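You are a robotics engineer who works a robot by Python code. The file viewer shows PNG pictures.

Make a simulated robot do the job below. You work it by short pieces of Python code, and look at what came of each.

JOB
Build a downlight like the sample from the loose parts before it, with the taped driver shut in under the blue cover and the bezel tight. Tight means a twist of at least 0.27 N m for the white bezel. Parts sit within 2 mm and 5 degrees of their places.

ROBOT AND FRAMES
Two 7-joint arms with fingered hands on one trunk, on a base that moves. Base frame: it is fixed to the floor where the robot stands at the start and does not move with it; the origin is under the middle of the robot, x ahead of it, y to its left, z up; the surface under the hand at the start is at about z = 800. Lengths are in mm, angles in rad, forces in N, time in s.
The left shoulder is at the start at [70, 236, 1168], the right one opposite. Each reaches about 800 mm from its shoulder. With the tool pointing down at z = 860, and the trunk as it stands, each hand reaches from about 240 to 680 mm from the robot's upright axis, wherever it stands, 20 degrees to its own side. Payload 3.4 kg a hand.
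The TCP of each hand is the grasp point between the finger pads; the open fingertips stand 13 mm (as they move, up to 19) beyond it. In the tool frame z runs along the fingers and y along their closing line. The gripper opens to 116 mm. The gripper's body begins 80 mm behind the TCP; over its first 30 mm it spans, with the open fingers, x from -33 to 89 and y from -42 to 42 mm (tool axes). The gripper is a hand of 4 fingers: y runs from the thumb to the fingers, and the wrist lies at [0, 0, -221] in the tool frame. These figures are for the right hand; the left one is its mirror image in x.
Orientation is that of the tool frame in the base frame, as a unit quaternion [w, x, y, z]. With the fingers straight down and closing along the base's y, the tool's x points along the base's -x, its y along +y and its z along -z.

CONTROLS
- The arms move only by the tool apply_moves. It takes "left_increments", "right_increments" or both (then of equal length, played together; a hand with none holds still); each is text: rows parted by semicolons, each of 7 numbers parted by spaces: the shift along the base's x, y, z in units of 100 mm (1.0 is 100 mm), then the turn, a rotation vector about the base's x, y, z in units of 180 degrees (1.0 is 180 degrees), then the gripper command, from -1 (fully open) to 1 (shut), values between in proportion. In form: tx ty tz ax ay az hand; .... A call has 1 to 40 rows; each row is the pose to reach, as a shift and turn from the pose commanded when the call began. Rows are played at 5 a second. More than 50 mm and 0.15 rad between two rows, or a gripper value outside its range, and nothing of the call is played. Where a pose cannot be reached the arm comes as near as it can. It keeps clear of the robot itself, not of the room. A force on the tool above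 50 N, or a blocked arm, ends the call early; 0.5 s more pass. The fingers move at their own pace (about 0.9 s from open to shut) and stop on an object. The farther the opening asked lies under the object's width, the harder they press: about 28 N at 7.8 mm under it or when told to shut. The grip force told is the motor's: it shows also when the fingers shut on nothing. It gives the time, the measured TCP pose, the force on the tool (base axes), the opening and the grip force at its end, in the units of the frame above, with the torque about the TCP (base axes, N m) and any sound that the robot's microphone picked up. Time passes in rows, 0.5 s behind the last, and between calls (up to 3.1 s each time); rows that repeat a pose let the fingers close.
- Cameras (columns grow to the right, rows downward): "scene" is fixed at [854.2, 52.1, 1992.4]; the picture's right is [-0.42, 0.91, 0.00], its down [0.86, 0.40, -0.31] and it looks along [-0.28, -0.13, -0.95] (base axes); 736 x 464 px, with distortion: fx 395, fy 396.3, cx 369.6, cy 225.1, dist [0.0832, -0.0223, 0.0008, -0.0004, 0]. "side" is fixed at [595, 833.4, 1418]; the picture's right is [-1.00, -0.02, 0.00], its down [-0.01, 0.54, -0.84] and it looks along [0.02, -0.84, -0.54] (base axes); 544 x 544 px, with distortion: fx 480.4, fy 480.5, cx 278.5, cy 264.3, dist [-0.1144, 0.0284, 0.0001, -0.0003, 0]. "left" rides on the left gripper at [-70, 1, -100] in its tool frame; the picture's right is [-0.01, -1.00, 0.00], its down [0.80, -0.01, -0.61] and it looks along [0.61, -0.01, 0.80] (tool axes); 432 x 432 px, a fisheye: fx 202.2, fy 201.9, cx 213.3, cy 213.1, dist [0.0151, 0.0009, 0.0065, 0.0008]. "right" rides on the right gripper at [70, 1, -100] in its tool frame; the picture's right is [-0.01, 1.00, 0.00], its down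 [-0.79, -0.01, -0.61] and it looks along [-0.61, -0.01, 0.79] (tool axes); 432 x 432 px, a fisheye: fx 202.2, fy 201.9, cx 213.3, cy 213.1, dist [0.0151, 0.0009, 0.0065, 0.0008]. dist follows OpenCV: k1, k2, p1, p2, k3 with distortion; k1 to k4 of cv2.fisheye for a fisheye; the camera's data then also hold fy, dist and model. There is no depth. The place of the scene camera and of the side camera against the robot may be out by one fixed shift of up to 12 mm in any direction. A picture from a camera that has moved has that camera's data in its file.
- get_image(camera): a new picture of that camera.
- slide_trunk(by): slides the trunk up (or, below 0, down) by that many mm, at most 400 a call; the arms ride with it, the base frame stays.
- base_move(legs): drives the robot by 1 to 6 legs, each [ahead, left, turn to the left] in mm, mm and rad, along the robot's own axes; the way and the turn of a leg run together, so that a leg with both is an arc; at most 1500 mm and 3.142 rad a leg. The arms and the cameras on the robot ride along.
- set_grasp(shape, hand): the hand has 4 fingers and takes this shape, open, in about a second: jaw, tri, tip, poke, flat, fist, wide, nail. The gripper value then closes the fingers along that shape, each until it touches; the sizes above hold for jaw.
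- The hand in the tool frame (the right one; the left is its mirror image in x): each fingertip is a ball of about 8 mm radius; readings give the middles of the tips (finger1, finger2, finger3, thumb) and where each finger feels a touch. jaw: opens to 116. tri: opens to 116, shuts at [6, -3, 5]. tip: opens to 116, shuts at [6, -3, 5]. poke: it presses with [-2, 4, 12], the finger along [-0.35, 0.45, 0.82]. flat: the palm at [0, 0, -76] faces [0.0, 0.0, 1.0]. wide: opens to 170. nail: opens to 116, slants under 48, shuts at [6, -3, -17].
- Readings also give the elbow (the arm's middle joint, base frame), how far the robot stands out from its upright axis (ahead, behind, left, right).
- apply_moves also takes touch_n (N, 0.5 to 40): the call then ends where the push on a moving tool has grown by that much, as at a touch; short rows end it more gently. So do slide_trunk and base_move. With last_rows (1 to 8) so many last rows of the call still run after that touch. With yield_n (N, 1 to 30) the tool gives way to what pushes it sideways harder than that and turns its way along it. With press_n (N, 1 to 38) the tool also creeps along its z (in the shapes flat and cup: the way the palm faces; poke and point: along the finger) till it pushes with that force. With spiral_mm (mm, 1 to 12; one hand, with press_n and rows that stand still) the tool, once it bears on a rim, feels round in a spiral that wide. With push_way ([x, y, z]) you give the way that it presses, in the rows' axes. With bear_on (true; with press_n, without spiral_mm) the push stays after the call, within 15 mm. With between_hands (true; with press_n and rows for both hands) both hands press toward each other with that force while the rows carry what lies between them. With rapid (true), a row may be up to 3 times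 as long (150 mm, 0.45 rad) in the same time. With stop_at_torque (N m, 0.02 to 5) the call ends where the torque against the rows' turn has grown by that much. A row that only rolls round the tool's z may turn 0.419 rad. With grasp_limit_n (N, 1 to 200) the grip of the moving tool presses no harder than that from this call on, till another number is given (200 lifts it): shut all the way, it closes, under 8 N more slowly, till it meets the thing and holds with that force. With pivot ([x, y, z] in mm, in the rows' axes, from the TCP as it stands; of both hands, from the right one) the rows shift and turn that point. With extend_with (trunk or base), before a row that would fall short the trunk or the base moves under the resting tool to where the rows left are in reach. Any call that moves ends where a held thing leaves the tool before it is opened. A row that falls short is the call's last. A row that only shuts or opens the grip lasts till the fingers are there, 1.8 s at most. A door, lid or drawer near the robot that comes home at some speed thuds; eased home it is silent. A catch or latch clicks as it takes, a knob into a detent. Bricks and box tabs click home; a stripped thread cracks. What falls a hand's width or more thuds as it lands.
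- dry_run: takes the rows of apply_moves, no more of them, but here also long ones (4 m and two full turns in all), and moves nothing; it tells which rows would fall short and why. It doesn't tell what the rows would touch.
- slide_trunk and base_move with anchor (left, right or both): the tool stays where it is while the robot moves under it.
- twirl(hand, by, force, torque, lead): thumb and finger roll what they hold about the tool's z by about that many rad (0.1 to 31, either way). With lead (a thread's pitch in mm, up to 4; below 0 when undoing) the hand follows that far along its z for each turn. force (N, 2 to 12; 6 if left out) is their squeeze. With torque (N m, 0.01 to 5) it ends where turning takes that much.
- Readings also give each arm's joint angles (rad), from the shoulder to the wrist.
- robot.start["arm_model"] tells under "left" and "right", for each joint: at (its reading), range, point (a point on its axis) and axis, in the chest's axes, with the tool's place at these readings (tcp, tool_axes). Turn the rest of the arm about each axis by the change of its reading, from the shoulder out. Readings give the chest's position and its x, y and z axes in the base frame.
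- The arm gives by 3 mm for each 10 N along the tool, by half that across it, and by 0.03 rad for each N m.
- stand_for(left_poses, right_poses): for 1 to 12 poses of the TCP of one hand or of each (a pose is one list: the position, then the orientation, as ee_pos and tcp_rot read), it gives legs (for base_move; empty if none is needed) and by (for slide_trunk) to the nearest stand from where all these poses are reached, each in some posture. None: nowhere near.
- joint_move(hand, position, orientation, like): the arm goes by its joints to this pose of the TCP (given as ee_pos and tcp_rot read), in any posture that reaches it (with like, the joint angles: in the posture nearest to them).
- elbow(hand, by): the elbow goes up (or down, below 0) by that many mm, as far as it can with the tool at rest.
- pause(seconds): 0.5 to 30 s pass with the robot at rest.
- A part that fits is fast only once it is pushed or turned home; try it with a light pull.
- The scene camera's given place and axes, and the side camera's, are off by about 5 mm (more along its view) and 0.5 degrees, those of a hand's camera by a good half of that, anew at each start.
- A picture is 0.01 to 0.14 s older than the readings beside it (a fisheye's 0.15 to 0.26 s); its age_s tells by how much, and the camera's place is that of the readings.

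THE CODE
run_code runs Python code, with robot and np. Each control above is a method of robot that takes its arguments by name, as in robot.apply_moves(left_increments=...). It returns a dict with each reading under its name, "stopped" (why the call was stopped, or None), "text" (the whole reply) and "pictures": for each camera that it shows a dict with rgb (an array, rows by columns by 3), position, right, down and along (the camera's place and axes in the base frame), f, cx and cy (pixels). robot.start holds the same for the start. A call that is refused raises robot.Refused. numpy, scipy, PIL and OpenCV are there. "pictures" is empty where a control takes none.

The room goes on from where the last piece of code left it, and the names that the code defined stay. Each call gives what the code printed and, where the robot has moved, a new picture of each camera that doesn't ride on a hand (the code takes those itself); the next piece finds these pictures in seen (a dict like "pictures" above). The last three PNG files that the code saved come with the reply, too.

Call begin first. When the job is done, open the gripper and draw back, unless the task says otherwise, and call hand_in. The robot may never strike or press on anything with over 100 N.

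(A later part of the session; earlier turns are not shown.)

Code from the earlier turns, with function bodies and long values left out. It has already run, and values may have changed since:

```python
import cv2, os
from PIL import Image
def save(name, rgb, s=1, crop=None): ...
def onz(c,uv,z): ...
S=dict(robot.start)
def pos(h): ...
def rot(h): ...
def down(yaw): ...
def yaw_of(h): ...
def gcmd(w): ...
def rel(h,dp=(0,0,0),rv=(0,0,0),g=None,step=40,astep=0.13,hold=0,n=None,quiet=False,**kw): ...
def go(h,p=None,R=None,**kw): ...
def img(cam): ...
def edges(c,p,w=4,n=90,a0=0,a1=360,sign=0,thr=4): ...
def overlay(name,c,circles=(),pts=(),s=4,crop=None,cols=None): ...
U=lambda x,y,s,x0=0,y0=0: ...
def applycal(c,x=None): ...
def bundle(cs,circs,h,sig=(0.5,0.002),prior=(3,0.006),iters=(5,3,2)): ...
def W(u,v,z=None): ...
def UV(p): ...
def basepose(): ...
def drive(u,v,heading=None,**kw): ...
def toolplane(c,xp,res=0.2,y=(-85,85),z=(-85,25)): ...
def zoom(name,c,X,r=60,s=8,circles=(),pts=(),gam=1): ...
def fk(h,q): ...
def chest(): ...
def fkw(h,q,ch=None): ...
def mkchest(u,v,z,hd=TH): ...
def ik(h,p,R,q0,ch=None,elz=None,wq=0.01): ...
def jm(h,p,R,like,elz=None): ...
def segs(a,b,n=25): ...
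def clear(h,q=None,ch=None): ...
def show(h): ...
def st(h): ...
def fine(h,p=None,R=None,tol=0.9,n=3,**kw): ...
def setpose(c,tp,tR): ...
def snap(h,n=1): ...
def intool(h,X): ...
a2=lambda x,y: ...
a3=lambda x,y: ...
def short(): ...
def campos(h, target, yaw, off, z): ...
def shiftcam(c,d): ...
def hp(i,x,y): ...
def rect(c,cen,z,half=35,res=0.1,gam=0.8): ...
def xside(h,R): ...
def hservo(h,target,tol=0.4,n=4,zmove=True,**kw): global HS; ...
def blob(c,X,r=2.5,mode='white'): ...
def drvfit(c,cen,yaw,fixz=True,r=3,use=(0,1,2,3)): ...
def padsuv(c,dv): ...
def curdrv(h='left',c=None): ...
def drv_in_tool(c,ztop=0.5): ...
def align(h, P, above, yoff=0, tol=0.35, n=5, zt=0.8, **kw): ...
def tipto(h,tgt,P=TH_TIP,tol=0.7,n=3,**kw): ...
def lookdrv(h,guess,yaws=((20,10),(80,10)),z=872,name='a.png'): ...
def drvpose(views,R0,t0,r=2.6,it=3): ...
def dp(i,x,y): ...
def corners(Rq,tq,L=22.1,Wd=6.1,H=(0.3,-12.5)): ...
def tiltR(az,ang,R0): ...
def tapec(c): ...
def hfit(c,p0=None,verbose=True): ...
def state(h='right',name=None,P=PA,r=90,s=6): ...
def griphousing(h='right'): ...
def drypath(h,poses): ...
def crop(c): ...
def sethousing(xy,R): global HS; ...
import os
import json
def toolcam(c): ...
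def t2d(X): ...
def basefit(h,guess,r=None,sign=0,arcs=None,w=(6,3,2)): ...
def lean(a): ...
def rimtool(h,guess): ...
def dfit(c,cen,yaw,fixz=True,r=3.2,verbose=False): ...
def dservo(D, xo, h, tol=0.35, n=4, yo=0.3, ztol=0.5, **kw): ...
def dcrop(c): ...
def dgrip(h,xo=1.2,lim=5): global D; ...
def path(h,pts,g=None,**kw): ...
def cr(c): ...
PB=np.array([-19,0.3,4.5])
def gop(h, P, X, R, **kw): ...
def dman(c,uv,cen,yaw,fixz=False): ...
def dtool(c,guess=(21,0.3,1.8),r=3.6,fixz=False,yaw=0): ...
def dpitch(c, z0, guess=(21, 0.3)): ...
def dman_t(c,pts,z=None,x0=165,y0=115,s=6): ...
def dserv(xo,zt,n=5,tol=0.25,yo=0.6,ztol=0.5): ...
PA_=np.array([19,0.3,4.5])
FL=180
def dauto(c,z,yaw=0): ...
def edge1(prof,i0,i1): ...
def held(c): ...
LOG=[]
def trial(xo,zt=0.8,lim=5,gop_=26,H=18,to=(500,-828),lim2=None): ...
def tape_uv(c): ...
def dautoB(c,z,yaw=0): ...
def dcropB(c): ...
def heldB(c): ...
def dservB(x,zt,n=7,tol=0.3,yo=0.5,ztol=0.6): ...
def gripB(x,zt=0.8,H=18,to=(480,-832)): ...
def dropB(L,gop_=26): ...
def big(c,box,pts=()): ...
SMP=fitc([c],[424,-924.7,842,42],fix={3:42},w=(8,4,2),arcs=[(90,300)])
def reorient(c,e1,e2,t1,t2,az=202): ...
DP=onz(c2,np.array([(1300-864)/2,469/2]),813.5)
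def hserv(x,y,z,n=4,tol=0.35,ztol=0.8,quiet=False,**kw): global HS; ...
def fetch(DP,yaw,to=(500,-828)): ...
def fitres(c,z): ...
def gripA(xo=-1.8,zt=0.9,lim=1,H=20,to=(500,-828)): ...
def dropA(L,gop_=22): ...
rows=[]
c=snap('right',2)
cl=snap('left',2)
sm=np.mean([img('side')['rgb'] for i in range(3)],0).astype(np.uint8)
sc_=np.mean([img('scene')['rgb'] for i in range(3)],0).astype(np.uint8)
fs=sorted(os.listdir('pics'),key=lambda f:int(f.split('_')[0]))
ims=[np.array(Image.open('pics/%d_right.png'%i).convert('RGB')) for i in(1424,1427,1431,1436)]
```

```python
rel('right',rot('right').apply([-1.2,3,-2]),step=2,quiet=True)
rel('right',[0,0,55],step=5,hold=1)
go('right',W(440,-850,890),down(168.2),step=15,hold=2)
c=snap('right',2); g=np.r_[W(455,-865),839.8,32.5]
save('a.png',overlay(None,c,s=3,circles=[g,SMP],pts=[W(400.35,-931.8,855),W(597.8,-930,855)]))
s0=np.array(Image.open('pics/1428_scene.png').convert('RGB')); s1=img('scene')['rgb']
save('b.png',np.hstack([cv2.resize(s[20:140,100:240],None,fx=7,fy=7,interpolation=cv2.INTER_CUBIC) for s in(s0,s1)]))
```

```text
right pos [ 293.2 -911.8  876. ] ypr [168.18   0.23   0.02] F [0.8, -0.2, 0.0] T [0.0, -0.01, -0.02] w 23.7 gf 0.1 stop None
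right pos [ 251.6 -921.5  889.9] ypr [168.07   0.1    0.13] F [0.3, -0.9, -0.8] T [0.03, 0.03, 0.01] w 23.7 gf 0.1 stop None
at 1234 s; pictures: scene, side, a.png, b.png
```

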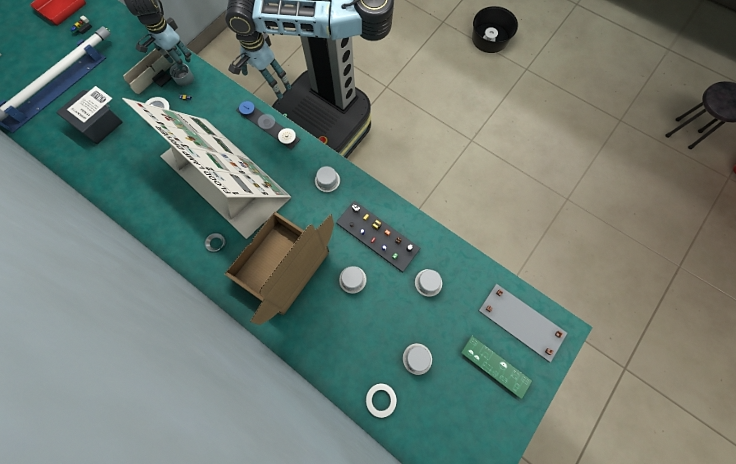

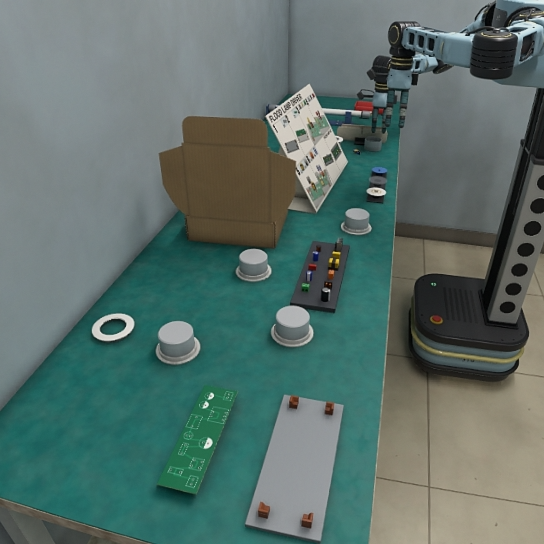

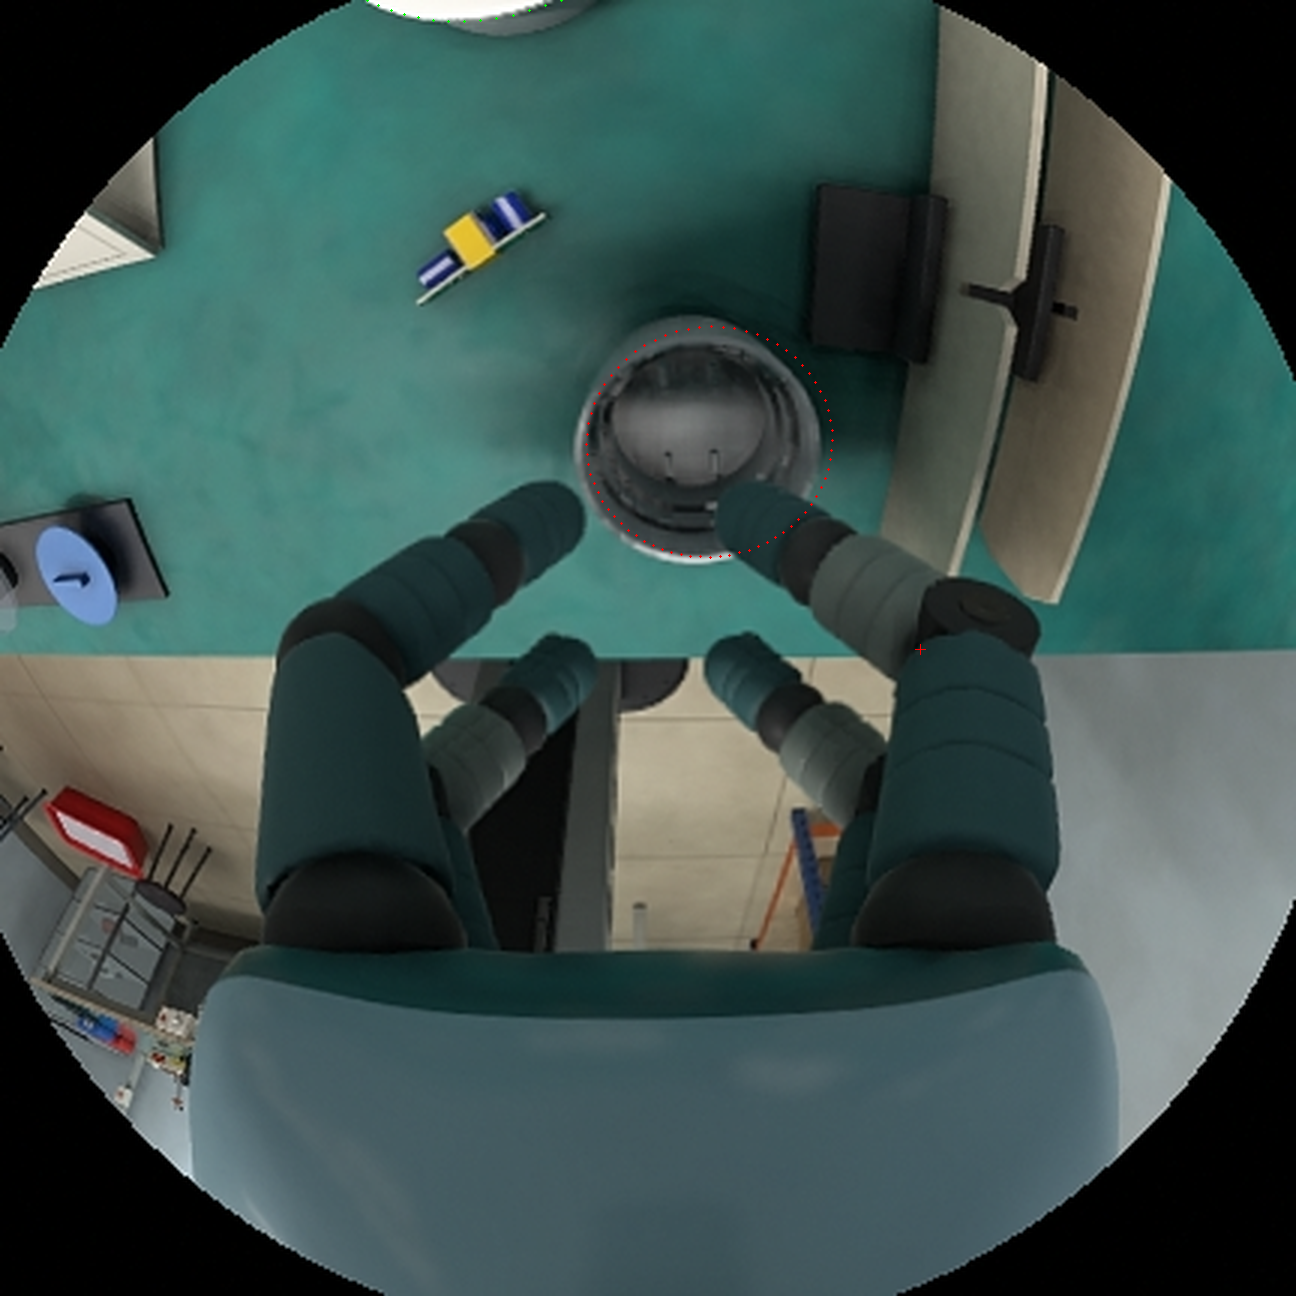

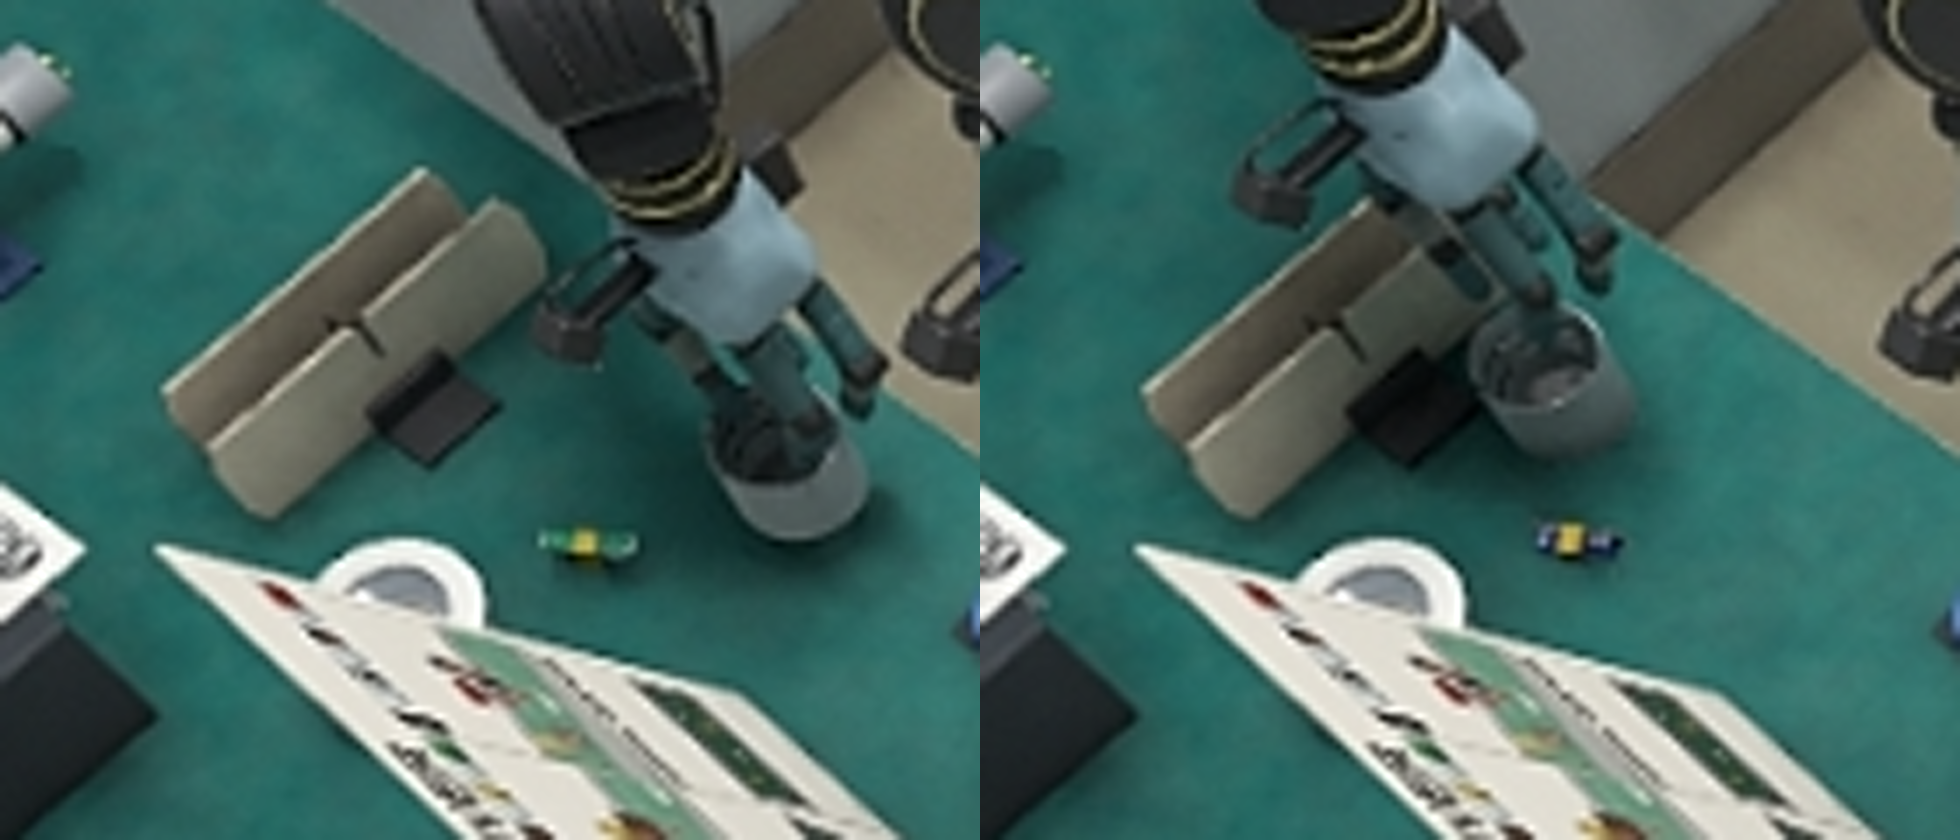

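```python
HS=hfit(c,np.r_[W(452,-862),839.8,32.5]); HS[2]=839.8; print(UV(HS))
go('right',np.r_[HS[:2],885],down(258.2),astep=0.14,quiet=True)
go('right',np.r_[HS[:2],872],down(258.2),g=gcmd(80),step=8,hold=3)
griphousing('right')
rel('right',[0,0,30],step=8,hold=1)
sethousing(W(428,-735),down(258.2))
c=snap('right',2); HS=hfit(c); print(UV(HS)); save('a.png',np.hstack([overlay(None,c,s=2),cv2.resize(rect(shiftcam(c,HS[:3]),[0,0],-36,half=30,res=0.1),(864,864))]))
```

```text
fit [ 262.53 -937.63  840.6    32.5 ] med px [0.12] [72]
[ 453.24 -861.77]
right pos [ 261.5 -938.6  871.1] ypr [-101.77   -0.11    0.23] F [0.3, -0.6, -0.6] T [-0.01, 0.01, 0.0] w 80.5 gf 0.0 stop None
  err [  2.02  -1.02 -34.62] rim [ 263.82 -939.69  838.48]
  err [ 1.11 -0.16 -1.04] rim [ 264.1  -939.72  839.76]
  err [  1.11  -0.15 -11.04] rim [ 264.11 -939.72  839.76]
  err [-0.81 -0.52  0.37] rim [ 263.78 -940.38  839.27]
  err [-0.33  0.16  1.28] rim [ 263.57 -941.8   839.88]
right pos [ 263.7 -942.1  826.4] ypr [-101.77   -0.11    0.23] F [0.4, 0.6, 0.5] T [-0.02, 0.03, -0.02] w 48.4 gf 14.3 stop None
[[17.0, 27.7, 4.1], [-14.9, 24.1, 3.5], [-14.9, -26.3, 4.7], [17.9, -28.3, 3.7]]
right pos [ 265.  -939.6  857.3] ypr [-101.77   -0.11    0.23] F [-1.1, -0.3, -1.0] T [0.01, 0.0, 0.0] w 48.4 gf 13.7 stop None
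right pos [ 266.  -808.4  825.7] ypr [-101.77    0.07    0.09] F [-0.6, -0.3, 0.2] T [0.02, 0.0, 0.02] w 48.4 gf 14.0 stop stopped in row 9 (right hand): the force on the tool changed by as much as was asked; the commanded pose now lies on the row's line, as far along as the tool got
fit [ 265.95 -806.24  840.23   32.5 ] med px [0.11] [89]
[ 429.04 -732.58]
at 1258 s; pictures: scene, side, a.png
```

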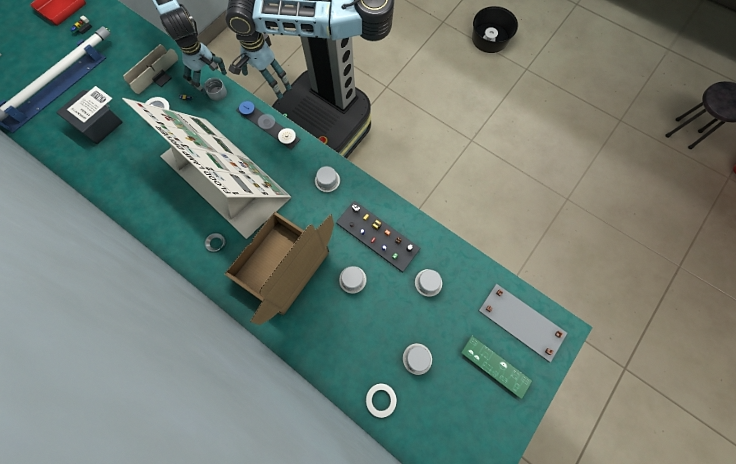

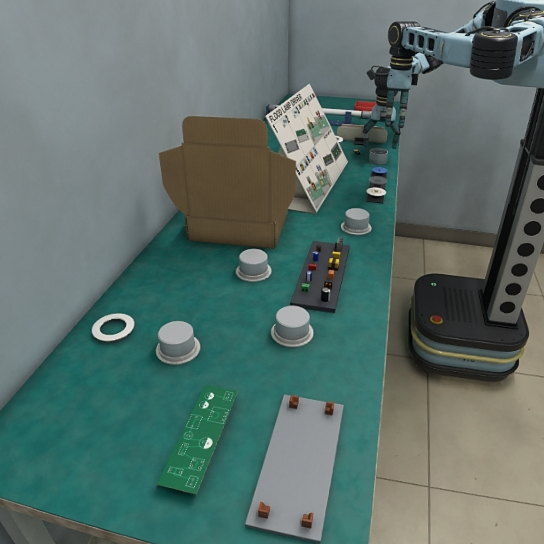

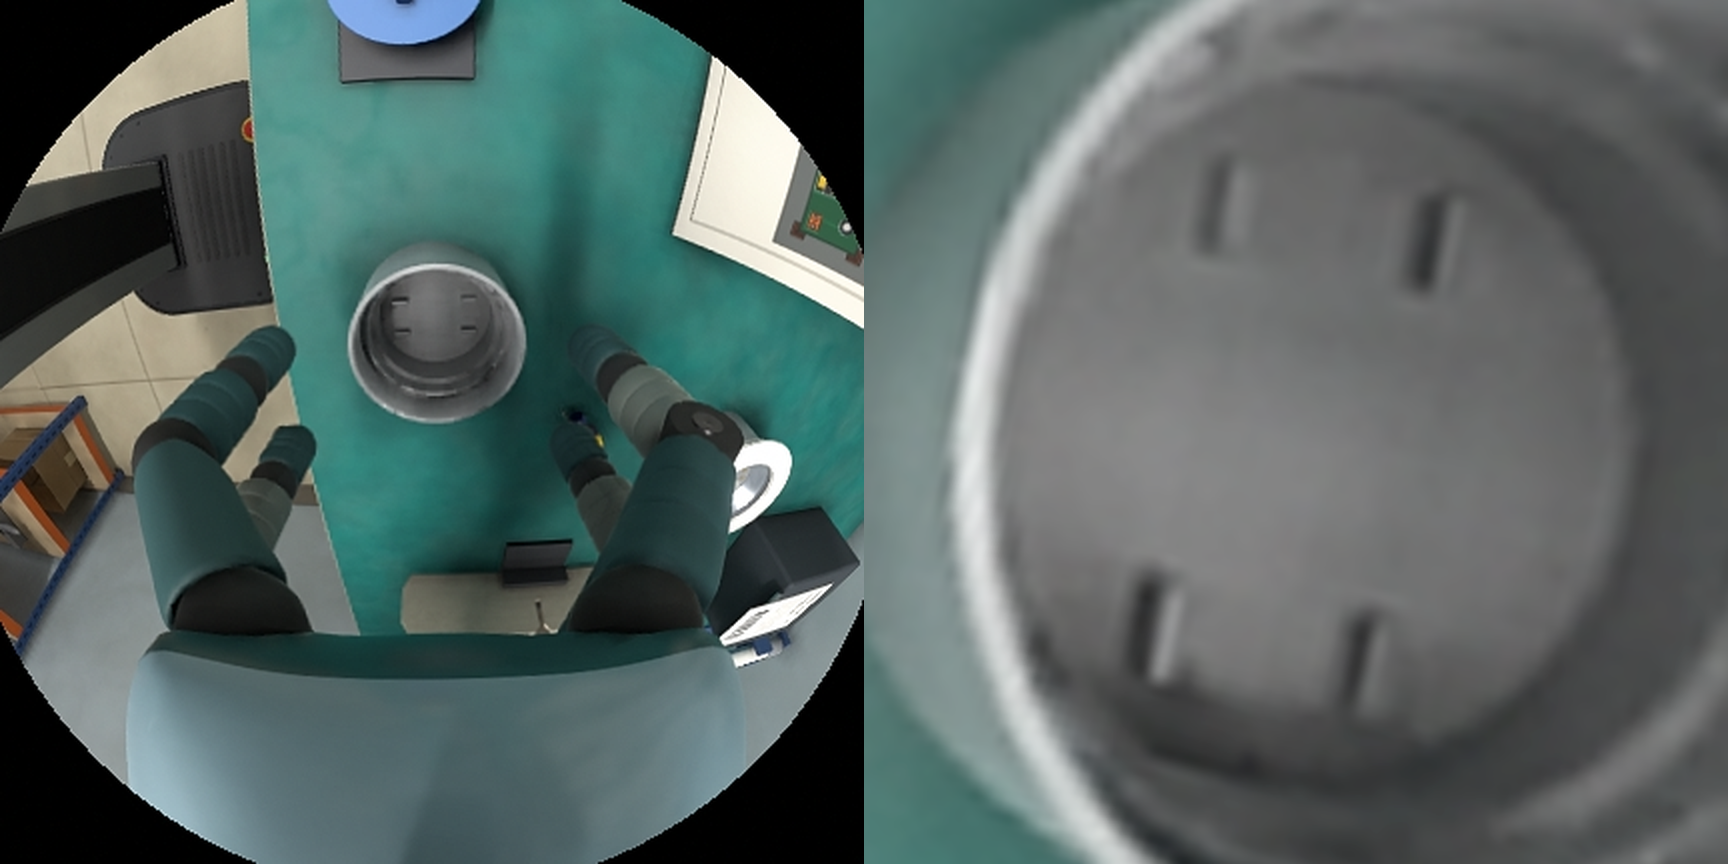

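```python
SLOT=-9.6
DC=W(513,-805,812)
go('right',W(470,-800,890),down(145),astep=0.14,quiet=True,g=gcmd(50))
R=down(25); go('right',np.r_[(DC+R.apply([19,0,0]))[:2],868],R,astep=0.14,hold=2); st('right')
c=snap('right',2); DC=onz(c,tape_uv(c),812); print(UV(DC))
go('right',np.r_[(DC+R.apply([19,0,0]))[:2],838],R,step=6,hold=2,touch_n=2)
c=snap('right',2); save('a.png',np.hstack([overlay(None,c,s=2),zoom(None,c,DC,r=72,s=6,gam=0.7,pts=[DC])]))
```

```text
right pos [ 315.4 -903.4  868.8] ypr [25.18  0.26 -0.41] F [0.4, -0.5, -0.6] T [-0.04, -0.01, 0.0] w 49.9 gf 0.1 stop None
   elbow [  254.21 -1004.02] 1088.1 {'lid': 760, 'sheet': 148} [0.693, 0.323, -0.871, 1.37, -2.442, 1.651, 1.635] chest z 1284.2
[ 511.98 -801.89]
right pos [ 314.5 -897.8  838.3] ypr [24.96 -0.06  0.25] F [1.0, 0.8, 0.0] T [-0.01, 0.01, 0.0] w 49.9 gf 0.1 stop None
None origin 141 131 scale 6
at 1266 s; pictures: scene, side, a.png
```

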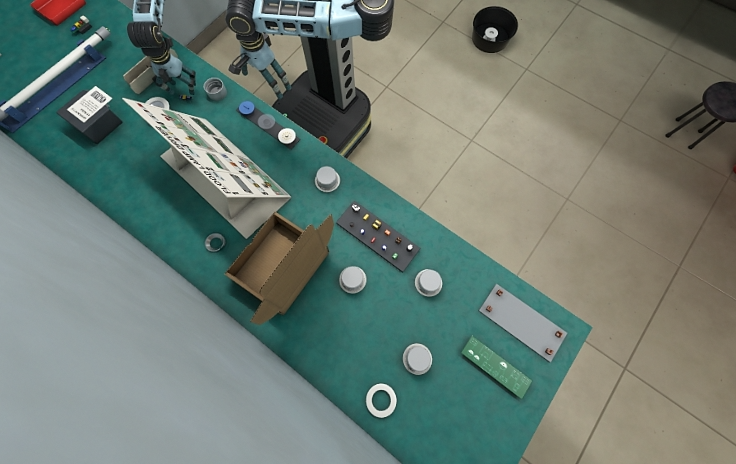

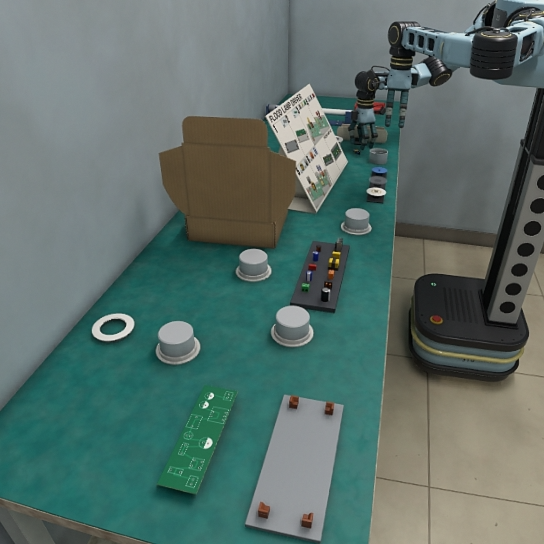

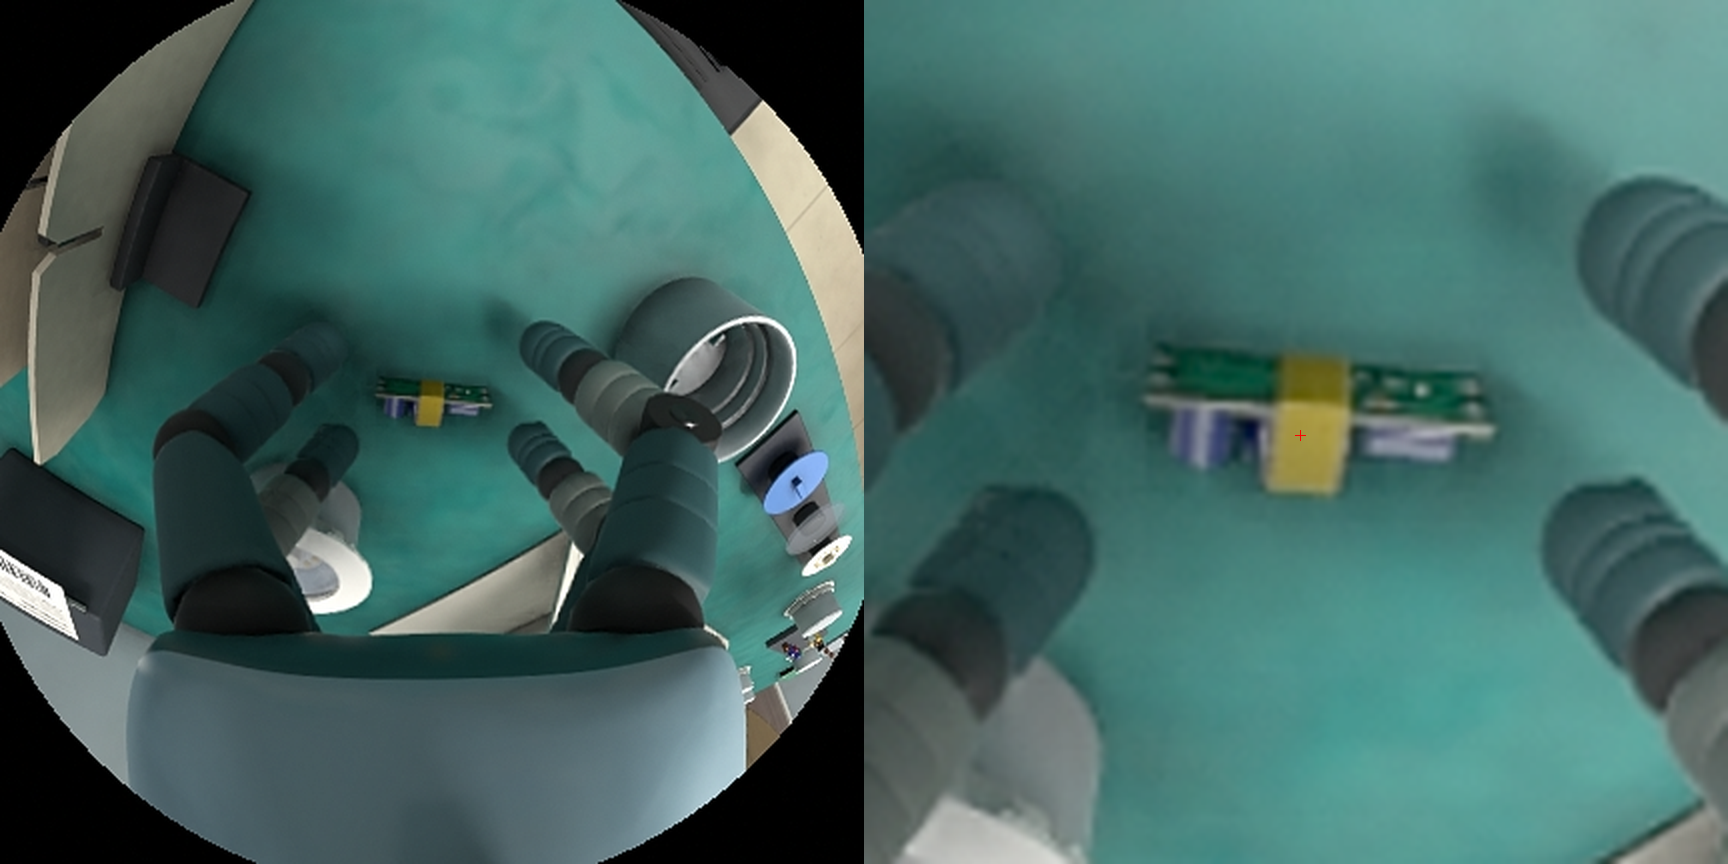

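```python
def reorient(c,e1,e2,t1,t2,az=202):
    e1,e2=onz(c,e1,811.8),onz(c,e2,811.8); t1,t2=onz(c,t1,812),onz(c,t2,812)
    a,b=intool('right',e1),intool('right',e2); dy=np.arctan2(b[0]-a[0],b[1]-a[1]); print('len',np.linalg.norm(e2-e1),'dyaw',np.degrees(dy))
    X=pos('right')+rot('right').apply([intool('right',(t1+t2)/2)[0],(a[1]+b[1])/2,0]); y0=(yaw_of('right')[0]+np.degrees(dy)+30)%360-30; R=down(y0)
    go('right',np.r_[(X-R.apply([-20,0.5,0]))[:2],820],R,step=5,hold=1,g=gcmd(50),quiet=True,touch_n=2)
    rel('right',[0,0,-9],step=0.7,touch_n=1.5,quiet=True)
    rel('right',[0,0,0],g=1,hold=6,grasp_limit_n=5); print(S.get('right_touch'))
    rel('right',[0,0,12],step=3,hold=1); c1=snap('right')
    if S.get('stopped'): return c1,c1
    Rr=tiltR(az,66,down(az))
    gop('right',PB,W(490,-820,868),rot('right'),step=10,hold=0)
    gop('right',PB,W(495,-815,868),down((y0+az)/2),astep=0.13,hold=0)
    gop('right',PB,W(500,-810,865),down(az),astep=0.13,hold=0)
    gop('right',PB,W(517,-800,850),Rr,astep=0.08)
    gop('right',PB,W(517,-800,815),Rr,step=6,touch_n=3)
    rel('right',[0,0,-13],step=0.6,touch_n=1.5); print(pos('right')+rot('right').apply(PB),S.get('right_touch'))
    rel('right',[0,0,-0.4],g=gcmd(50),hold=4,quiet=True)
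    rel('right',[0,0,30],step=6,hold=1,quiet=True)
    c2=snap('right')
    gop('right',PB,W(500,-810,875),Rr,step=10,hold=0)
    gop('right',PB,W(490,-810,875),down(az),astep=0.1,hold=0)
    return c1,c2
c1,c2=reorient(c,U(1144-864,399,6,141,131),U(1496-864,431,6,141,131),U(1312-864,401,6,141,131),U(1303-864,492,6,141,131))
save('a.png',np.hstack([overlay(None,c,s=2) for c in(c1,c2)]))
```

```text
len 45.10059744986398 dyaw -6.880323220262937
right pos [ 314.8 -895.6  812.9] ypr [17.94  0.15  0.21] F [-0.1, -0.1, 1.3] T [0.02, -0.01, -0.02] w 9.2 gf 5.2 stop None
[None, [-18.1, 17.8, 5.2], [-17.4, -20.5, 4.5], None]
right pos [ 314.9 -895.1  816.7] ypr [17.95  0.04  0.23] F [-0.3, -0.9, -0.3] T [-0.01, -0.01, 0.01] w 9.7 gf 4.8 stop stopped in row 3 (right hand): the held thing left the tool; the commanded pose is now the measured one
at 1273 s; pictures: scene, side, a.png
```

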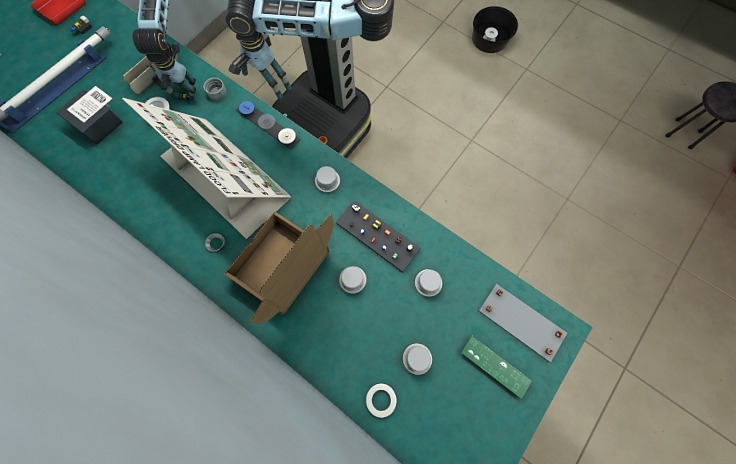

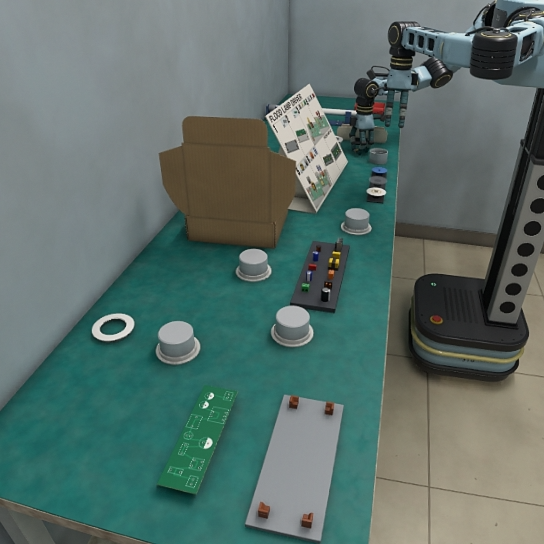

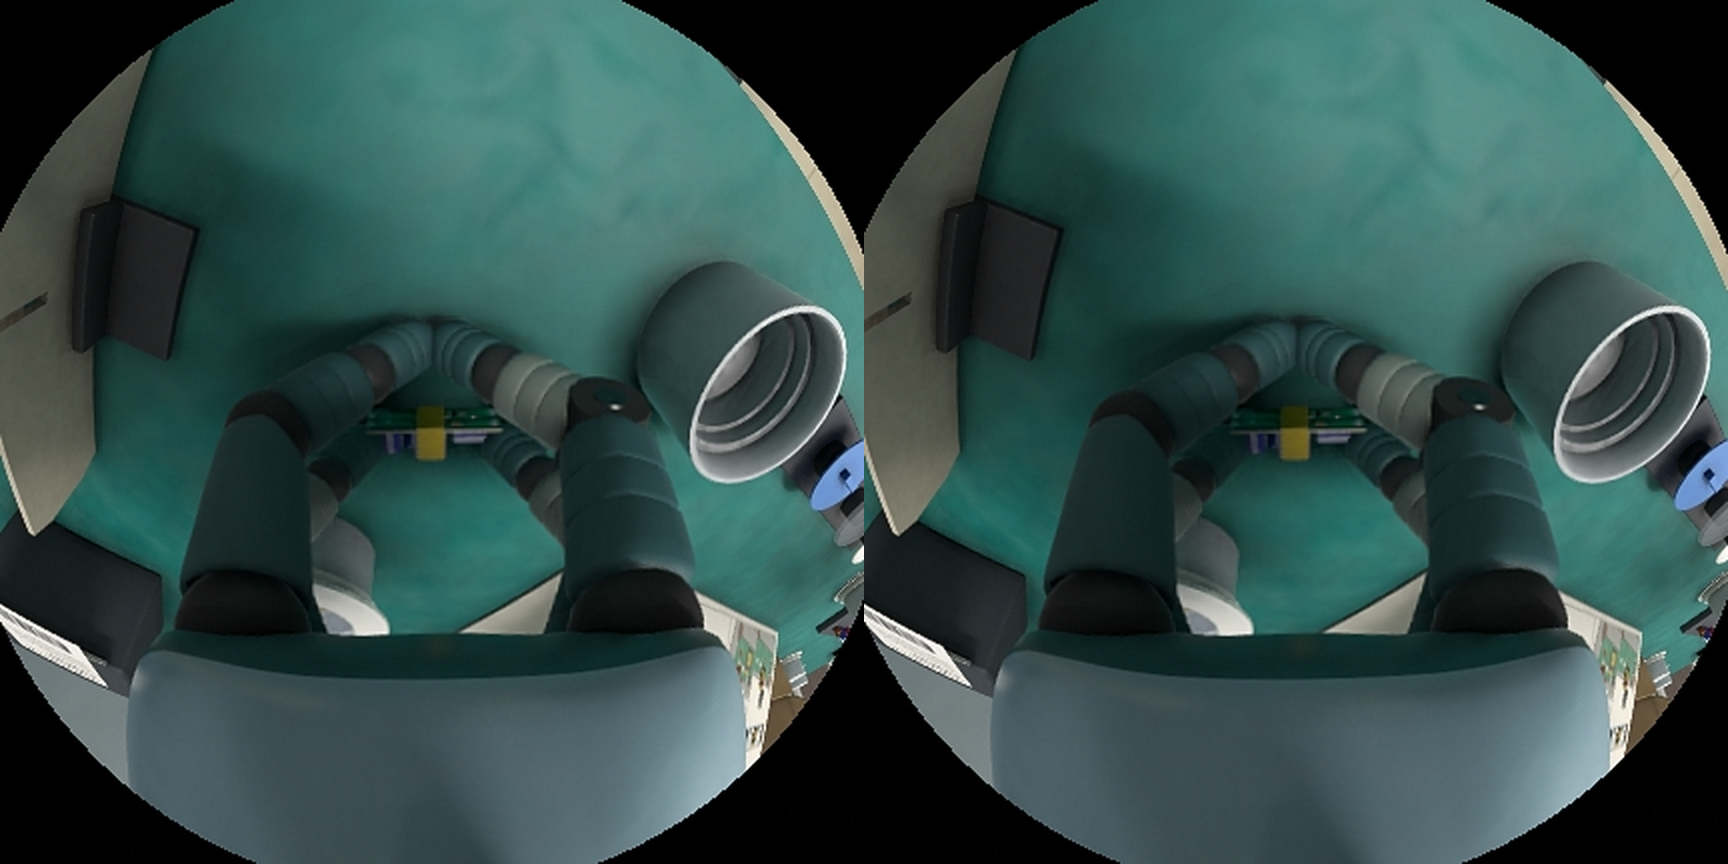

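```python
u0=tape_uv(snap('right')); rel('right',[0,0,10],step=3,hold=1); u1=tape_uv(snap('right')); print(u0,u1,S.get('right_touch'))
def laydown(y0,az=202):
    Rr=tiltR(az,66,down(az))
    gop('right',PB,W(490,-820,868),rot('right'),step=10,hold=0)
    gop('right',PB,W(495,-815,868),down((y0+az)/2),astep=0.13,hold=0)
    gop('right',PB,W(500,-810,865),down(az),astep=0.13,hold=0)
    gop('right',PB,W(517,-800,850),Rr,astep=0.08)
    gop('right',PB,W(517,-800,815),Rr,step=6,touch_n=3)
    rel('right',[0,0,-13],step=0.6,touch_n=1.5); print(pos('right')+rot('right').apply(PB),S.get('right_touch'))
    rel('right',[0,0,-0.4],g=gcmd(50),hold=4,quiet=True)
    rel('right',[0,0,30],step=6,hold=1,quiet=True)
    c2=snap('right')
    gop('right',PB,W(500,-810,875),Rr,step=10,hold=0)
    gop('right',PB,W(490,-810,875),down(az),astep=0.1,hold=0)
    return c2
if np.linalg.norm(u1-u0)<2:
    c2=laydown(18); save('a.png',overlay(None,c2,s=2))
```

```text
right pos [ 313.4 -895.5  826.8] ypr [17.95  0.04  0.23] F [0.4, -0.1, -0.7] T [-0.02, 0.01, -0.02] w 9.7 gf 5.6 stop None
[215.17 220.59] [215.27 220.02] [None, [-18.1, 17.7, 5.1], [-18.0, -19.2, 4.8], None]
right pos [ 290.  -910.4  869.5] ypr [17.95  0.04  0.23] F [0.6, -0.2, 0.4] T [0.01, -0.01, 0.02] w 9.7 gf 4.7 stop None
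right pos [ 319.6 -918.3  875.5] ypr [110.2    0.09   0.07] F [-0.4, -0.3, 0.3] T [0.05, 0.03, 0.0] w 9.7 gf 4.8 stop None
right pos [ 338.2 -890.6  868.3] ypr [-158.1     0.13    0.09] F [0.0, -0.3, 0.9] T [0.0, -0.03, -0.03] w 9.7 gf 5.0 stop None
right pos [ 340.6 -886.3  867.4] ypr [-135.43  -58.03   40.02] F [0.1, 0.5, 0.1] T [0.01, 0.01, 0.01] w 9.7 gf 5.5 stop None
right pos [ 339.4 -888.7  835.2] ypr [-135.28  -57.98   40.08] F [0.3, -0.2, 0.0] T [0.04, -0.02, -0.01] w 9.7 gf 5.0 stop None
right pos [ 341.2 -890.7  825.7] ypr [-135.28  -57.98   40.08] F [0.5, -0.7, -0.4] T [-0.01, 0.03, 0.01] w 9.7 gf 5.1 stop stopped in row 18 (right hand): the force on the tool changed by as much as was asked; the commanded pose now lies on the row's line, as far along as the tool got
[ 337.97 -892.3   806.51] [None, [-19.0, 17.6, 5.0], [-18.8, -19.7, 4.7], None]
right pos [ 319.8 -895.7  893.3] ypr [-135.96  -57.9    39.32] F [-0.5, 0.1, 0.3] T [0.0, 0.01, 0.01] w 50.1 gf 0.1 stop None
right pos [ 327.8 -883.5  878.7] ypr [-157.74   -0.02   -0.11] F [-0.9, 0.1, 1.3] T [0.01, -0.03, 0.0] w 50.1 gf 0.1 stop None
at 1304 s; pictures: scene, side, a.png
```

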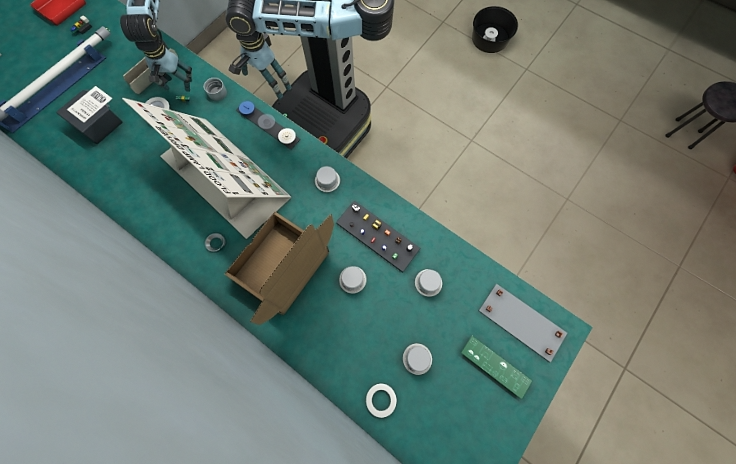

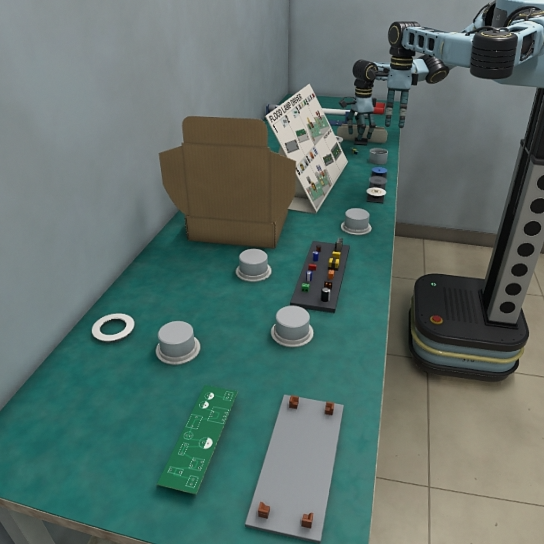

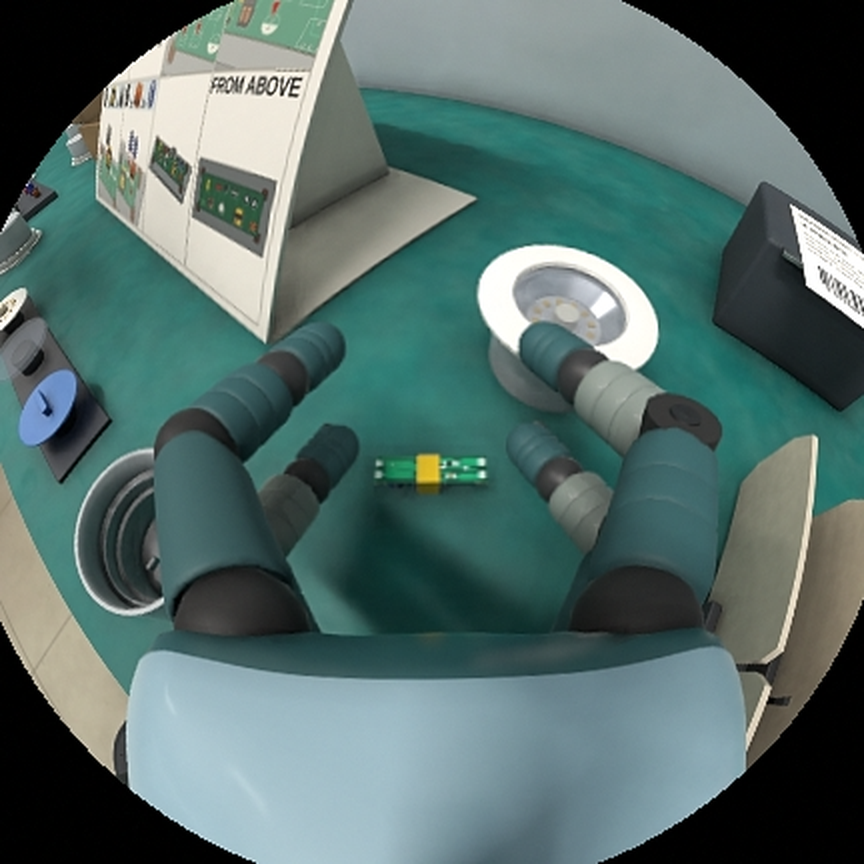

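```python
def fetch(DP,yaw,yaw2,to=(500,-826)):
    R=down(yaw)
    go('right',np.r_[(DP-R.apply([17.3,0.5,0]))[:2],872],R,astep=0.14,g=gcmd(26),quiet=True)
    go('right',np.r_[(DP-R.apply([17.3,0.5,0]))[:2],830],R,step=8,hold=2,touch_n=2,quiet=True)
    c=snap('right'); t=intool('right',onz(c,tape_uv(c),813.7)); print(t); ims=[dcrop(c)]
    if S.get('stopped') or abs(t[0]-17.3)>7 or abs(t[1])>6: print('unexpected'); return np.hstack(ims),False
    rel('right',np.r_[rot('right').apply([t[0]-17.3,t[1]-0.5,0])[:2],-12],step=4,touch_n=2,quiet=True)
    rel('right',[0,0,-7],step=0.7,touch_n=1.5,quiet=True); rel('right',[0,0,0.8],quiet=True)
    if pos('right')[2]>817: print('too high'); return np.hstack(ims),False
    rel('right',g=1,hold=5,grasp_limit_n=4); print(S.get('right_touch')); c=snap('right'); u0=tape_uv(c); ims.append(dcrop(c))
    rel('right',[0,0,6],step=2.5,quiet=True)
    if np.linalg.norm(tape_uv(snap('right'))-u0)>3: print('not held'); return np.hstack(ims),False
    gop('right',PA_,W(*to,818),down((yaw+yaw2)/2),step=6,hold=0); gop('right',PA_,W(*to,816),down(yaw2),step=6)
    rel('right',[0,0,-11],step=0.8,touch_n=1.5,quiet=True); rel('right',g=gcmd(24),hold=3,quiet=True); rel('right',[0,0,3],hold=1,quiet=True)
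    ims.append(dcrop(snap('right'))); return np.hstack(ims),True
DP=onz(c2,np.array([429/2,468/2]),813.5); print(UV(DP))
im,ok=fetch(DP,112,258.2); ims=[im]
if ok:
    DP=onz(snap('right'),tape_uv(snap('right')),813.7)
    rel('right',[0,0,55],step=10,quiet=True); gop('right',PA_,W(500,-825,870),down(168),astep=0.14,hold=0)
    im,ok=fetch(DP,78.2,170.4); ims.append(im)
save('a.png',np.vstack([np.pad(i,((0,0),(0,1800-i.shape[1]),(0,0))) for i in ims]))
```

```text
[ 518.68 -800.94]
[14.42 -2.   16.95]
right pos [ 335.5 -872.4  814.5] ypr [112.02   0.19   0.13] F [0.3, -0.1, -0.1] T [0.0, 0.02, -0.04] w 2.4 gf 3.8 stop None
[[18.8, 6.0, 4.4], None, None, [18.7, -5.2, 3.9]]
right pos [ 296.6 -911.7  820.8] ypr [-175.3     0.12    0.11] F [-0.4, 0.2, 0.4] T [0.0, 0.0, 0.04] w 2.4 gf 4.1 stop None
right pos [ 312.5 -932.   821.1] ypr [-101.7     0.14    0.18] F [0.4, 0.3, 0.8] T [0.02, -0.03, -0.01] w 2.4 gf 4.5 stop None
right pos [ 297.3 -907.6  875.4] ypr [168.29  -0.07  -0.47] F [0.6, 1.4, 0.4] T [-0.02, -0.01, 0.0] w 23.9 gf 0.1 stop None
[16.8  -0.38 17.08]
right pos [ 322.  -895.8  814.6] ypr [78.55 -0.03  0.32] F [0.6, 0.4, -0.6] T [0.03, -0.02, 0.01] w 4.0 gf 3.9 stop None
[[19.1, 4.4, 4.5], None, None, [18.7, -4.6, 3.2]]
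right pos [ 304.5 -895.   823.8] ypr [124.05  -0.2   -0.11] F [0.2, 0.3, 0.0] T [-0.01, -0.01, -0.03] w 4.0 gf 3.9 stop None
right pos [ 296.3 -908.5  818.6] ypr [170.36   0.12  -0.1 ] F [1.0, 0.6, -0.6] T [-0.02, -0.01, 0.0] w 4.0 gf 4.0 stop None
at 1355 s; pictures: scene, side, a.png
```

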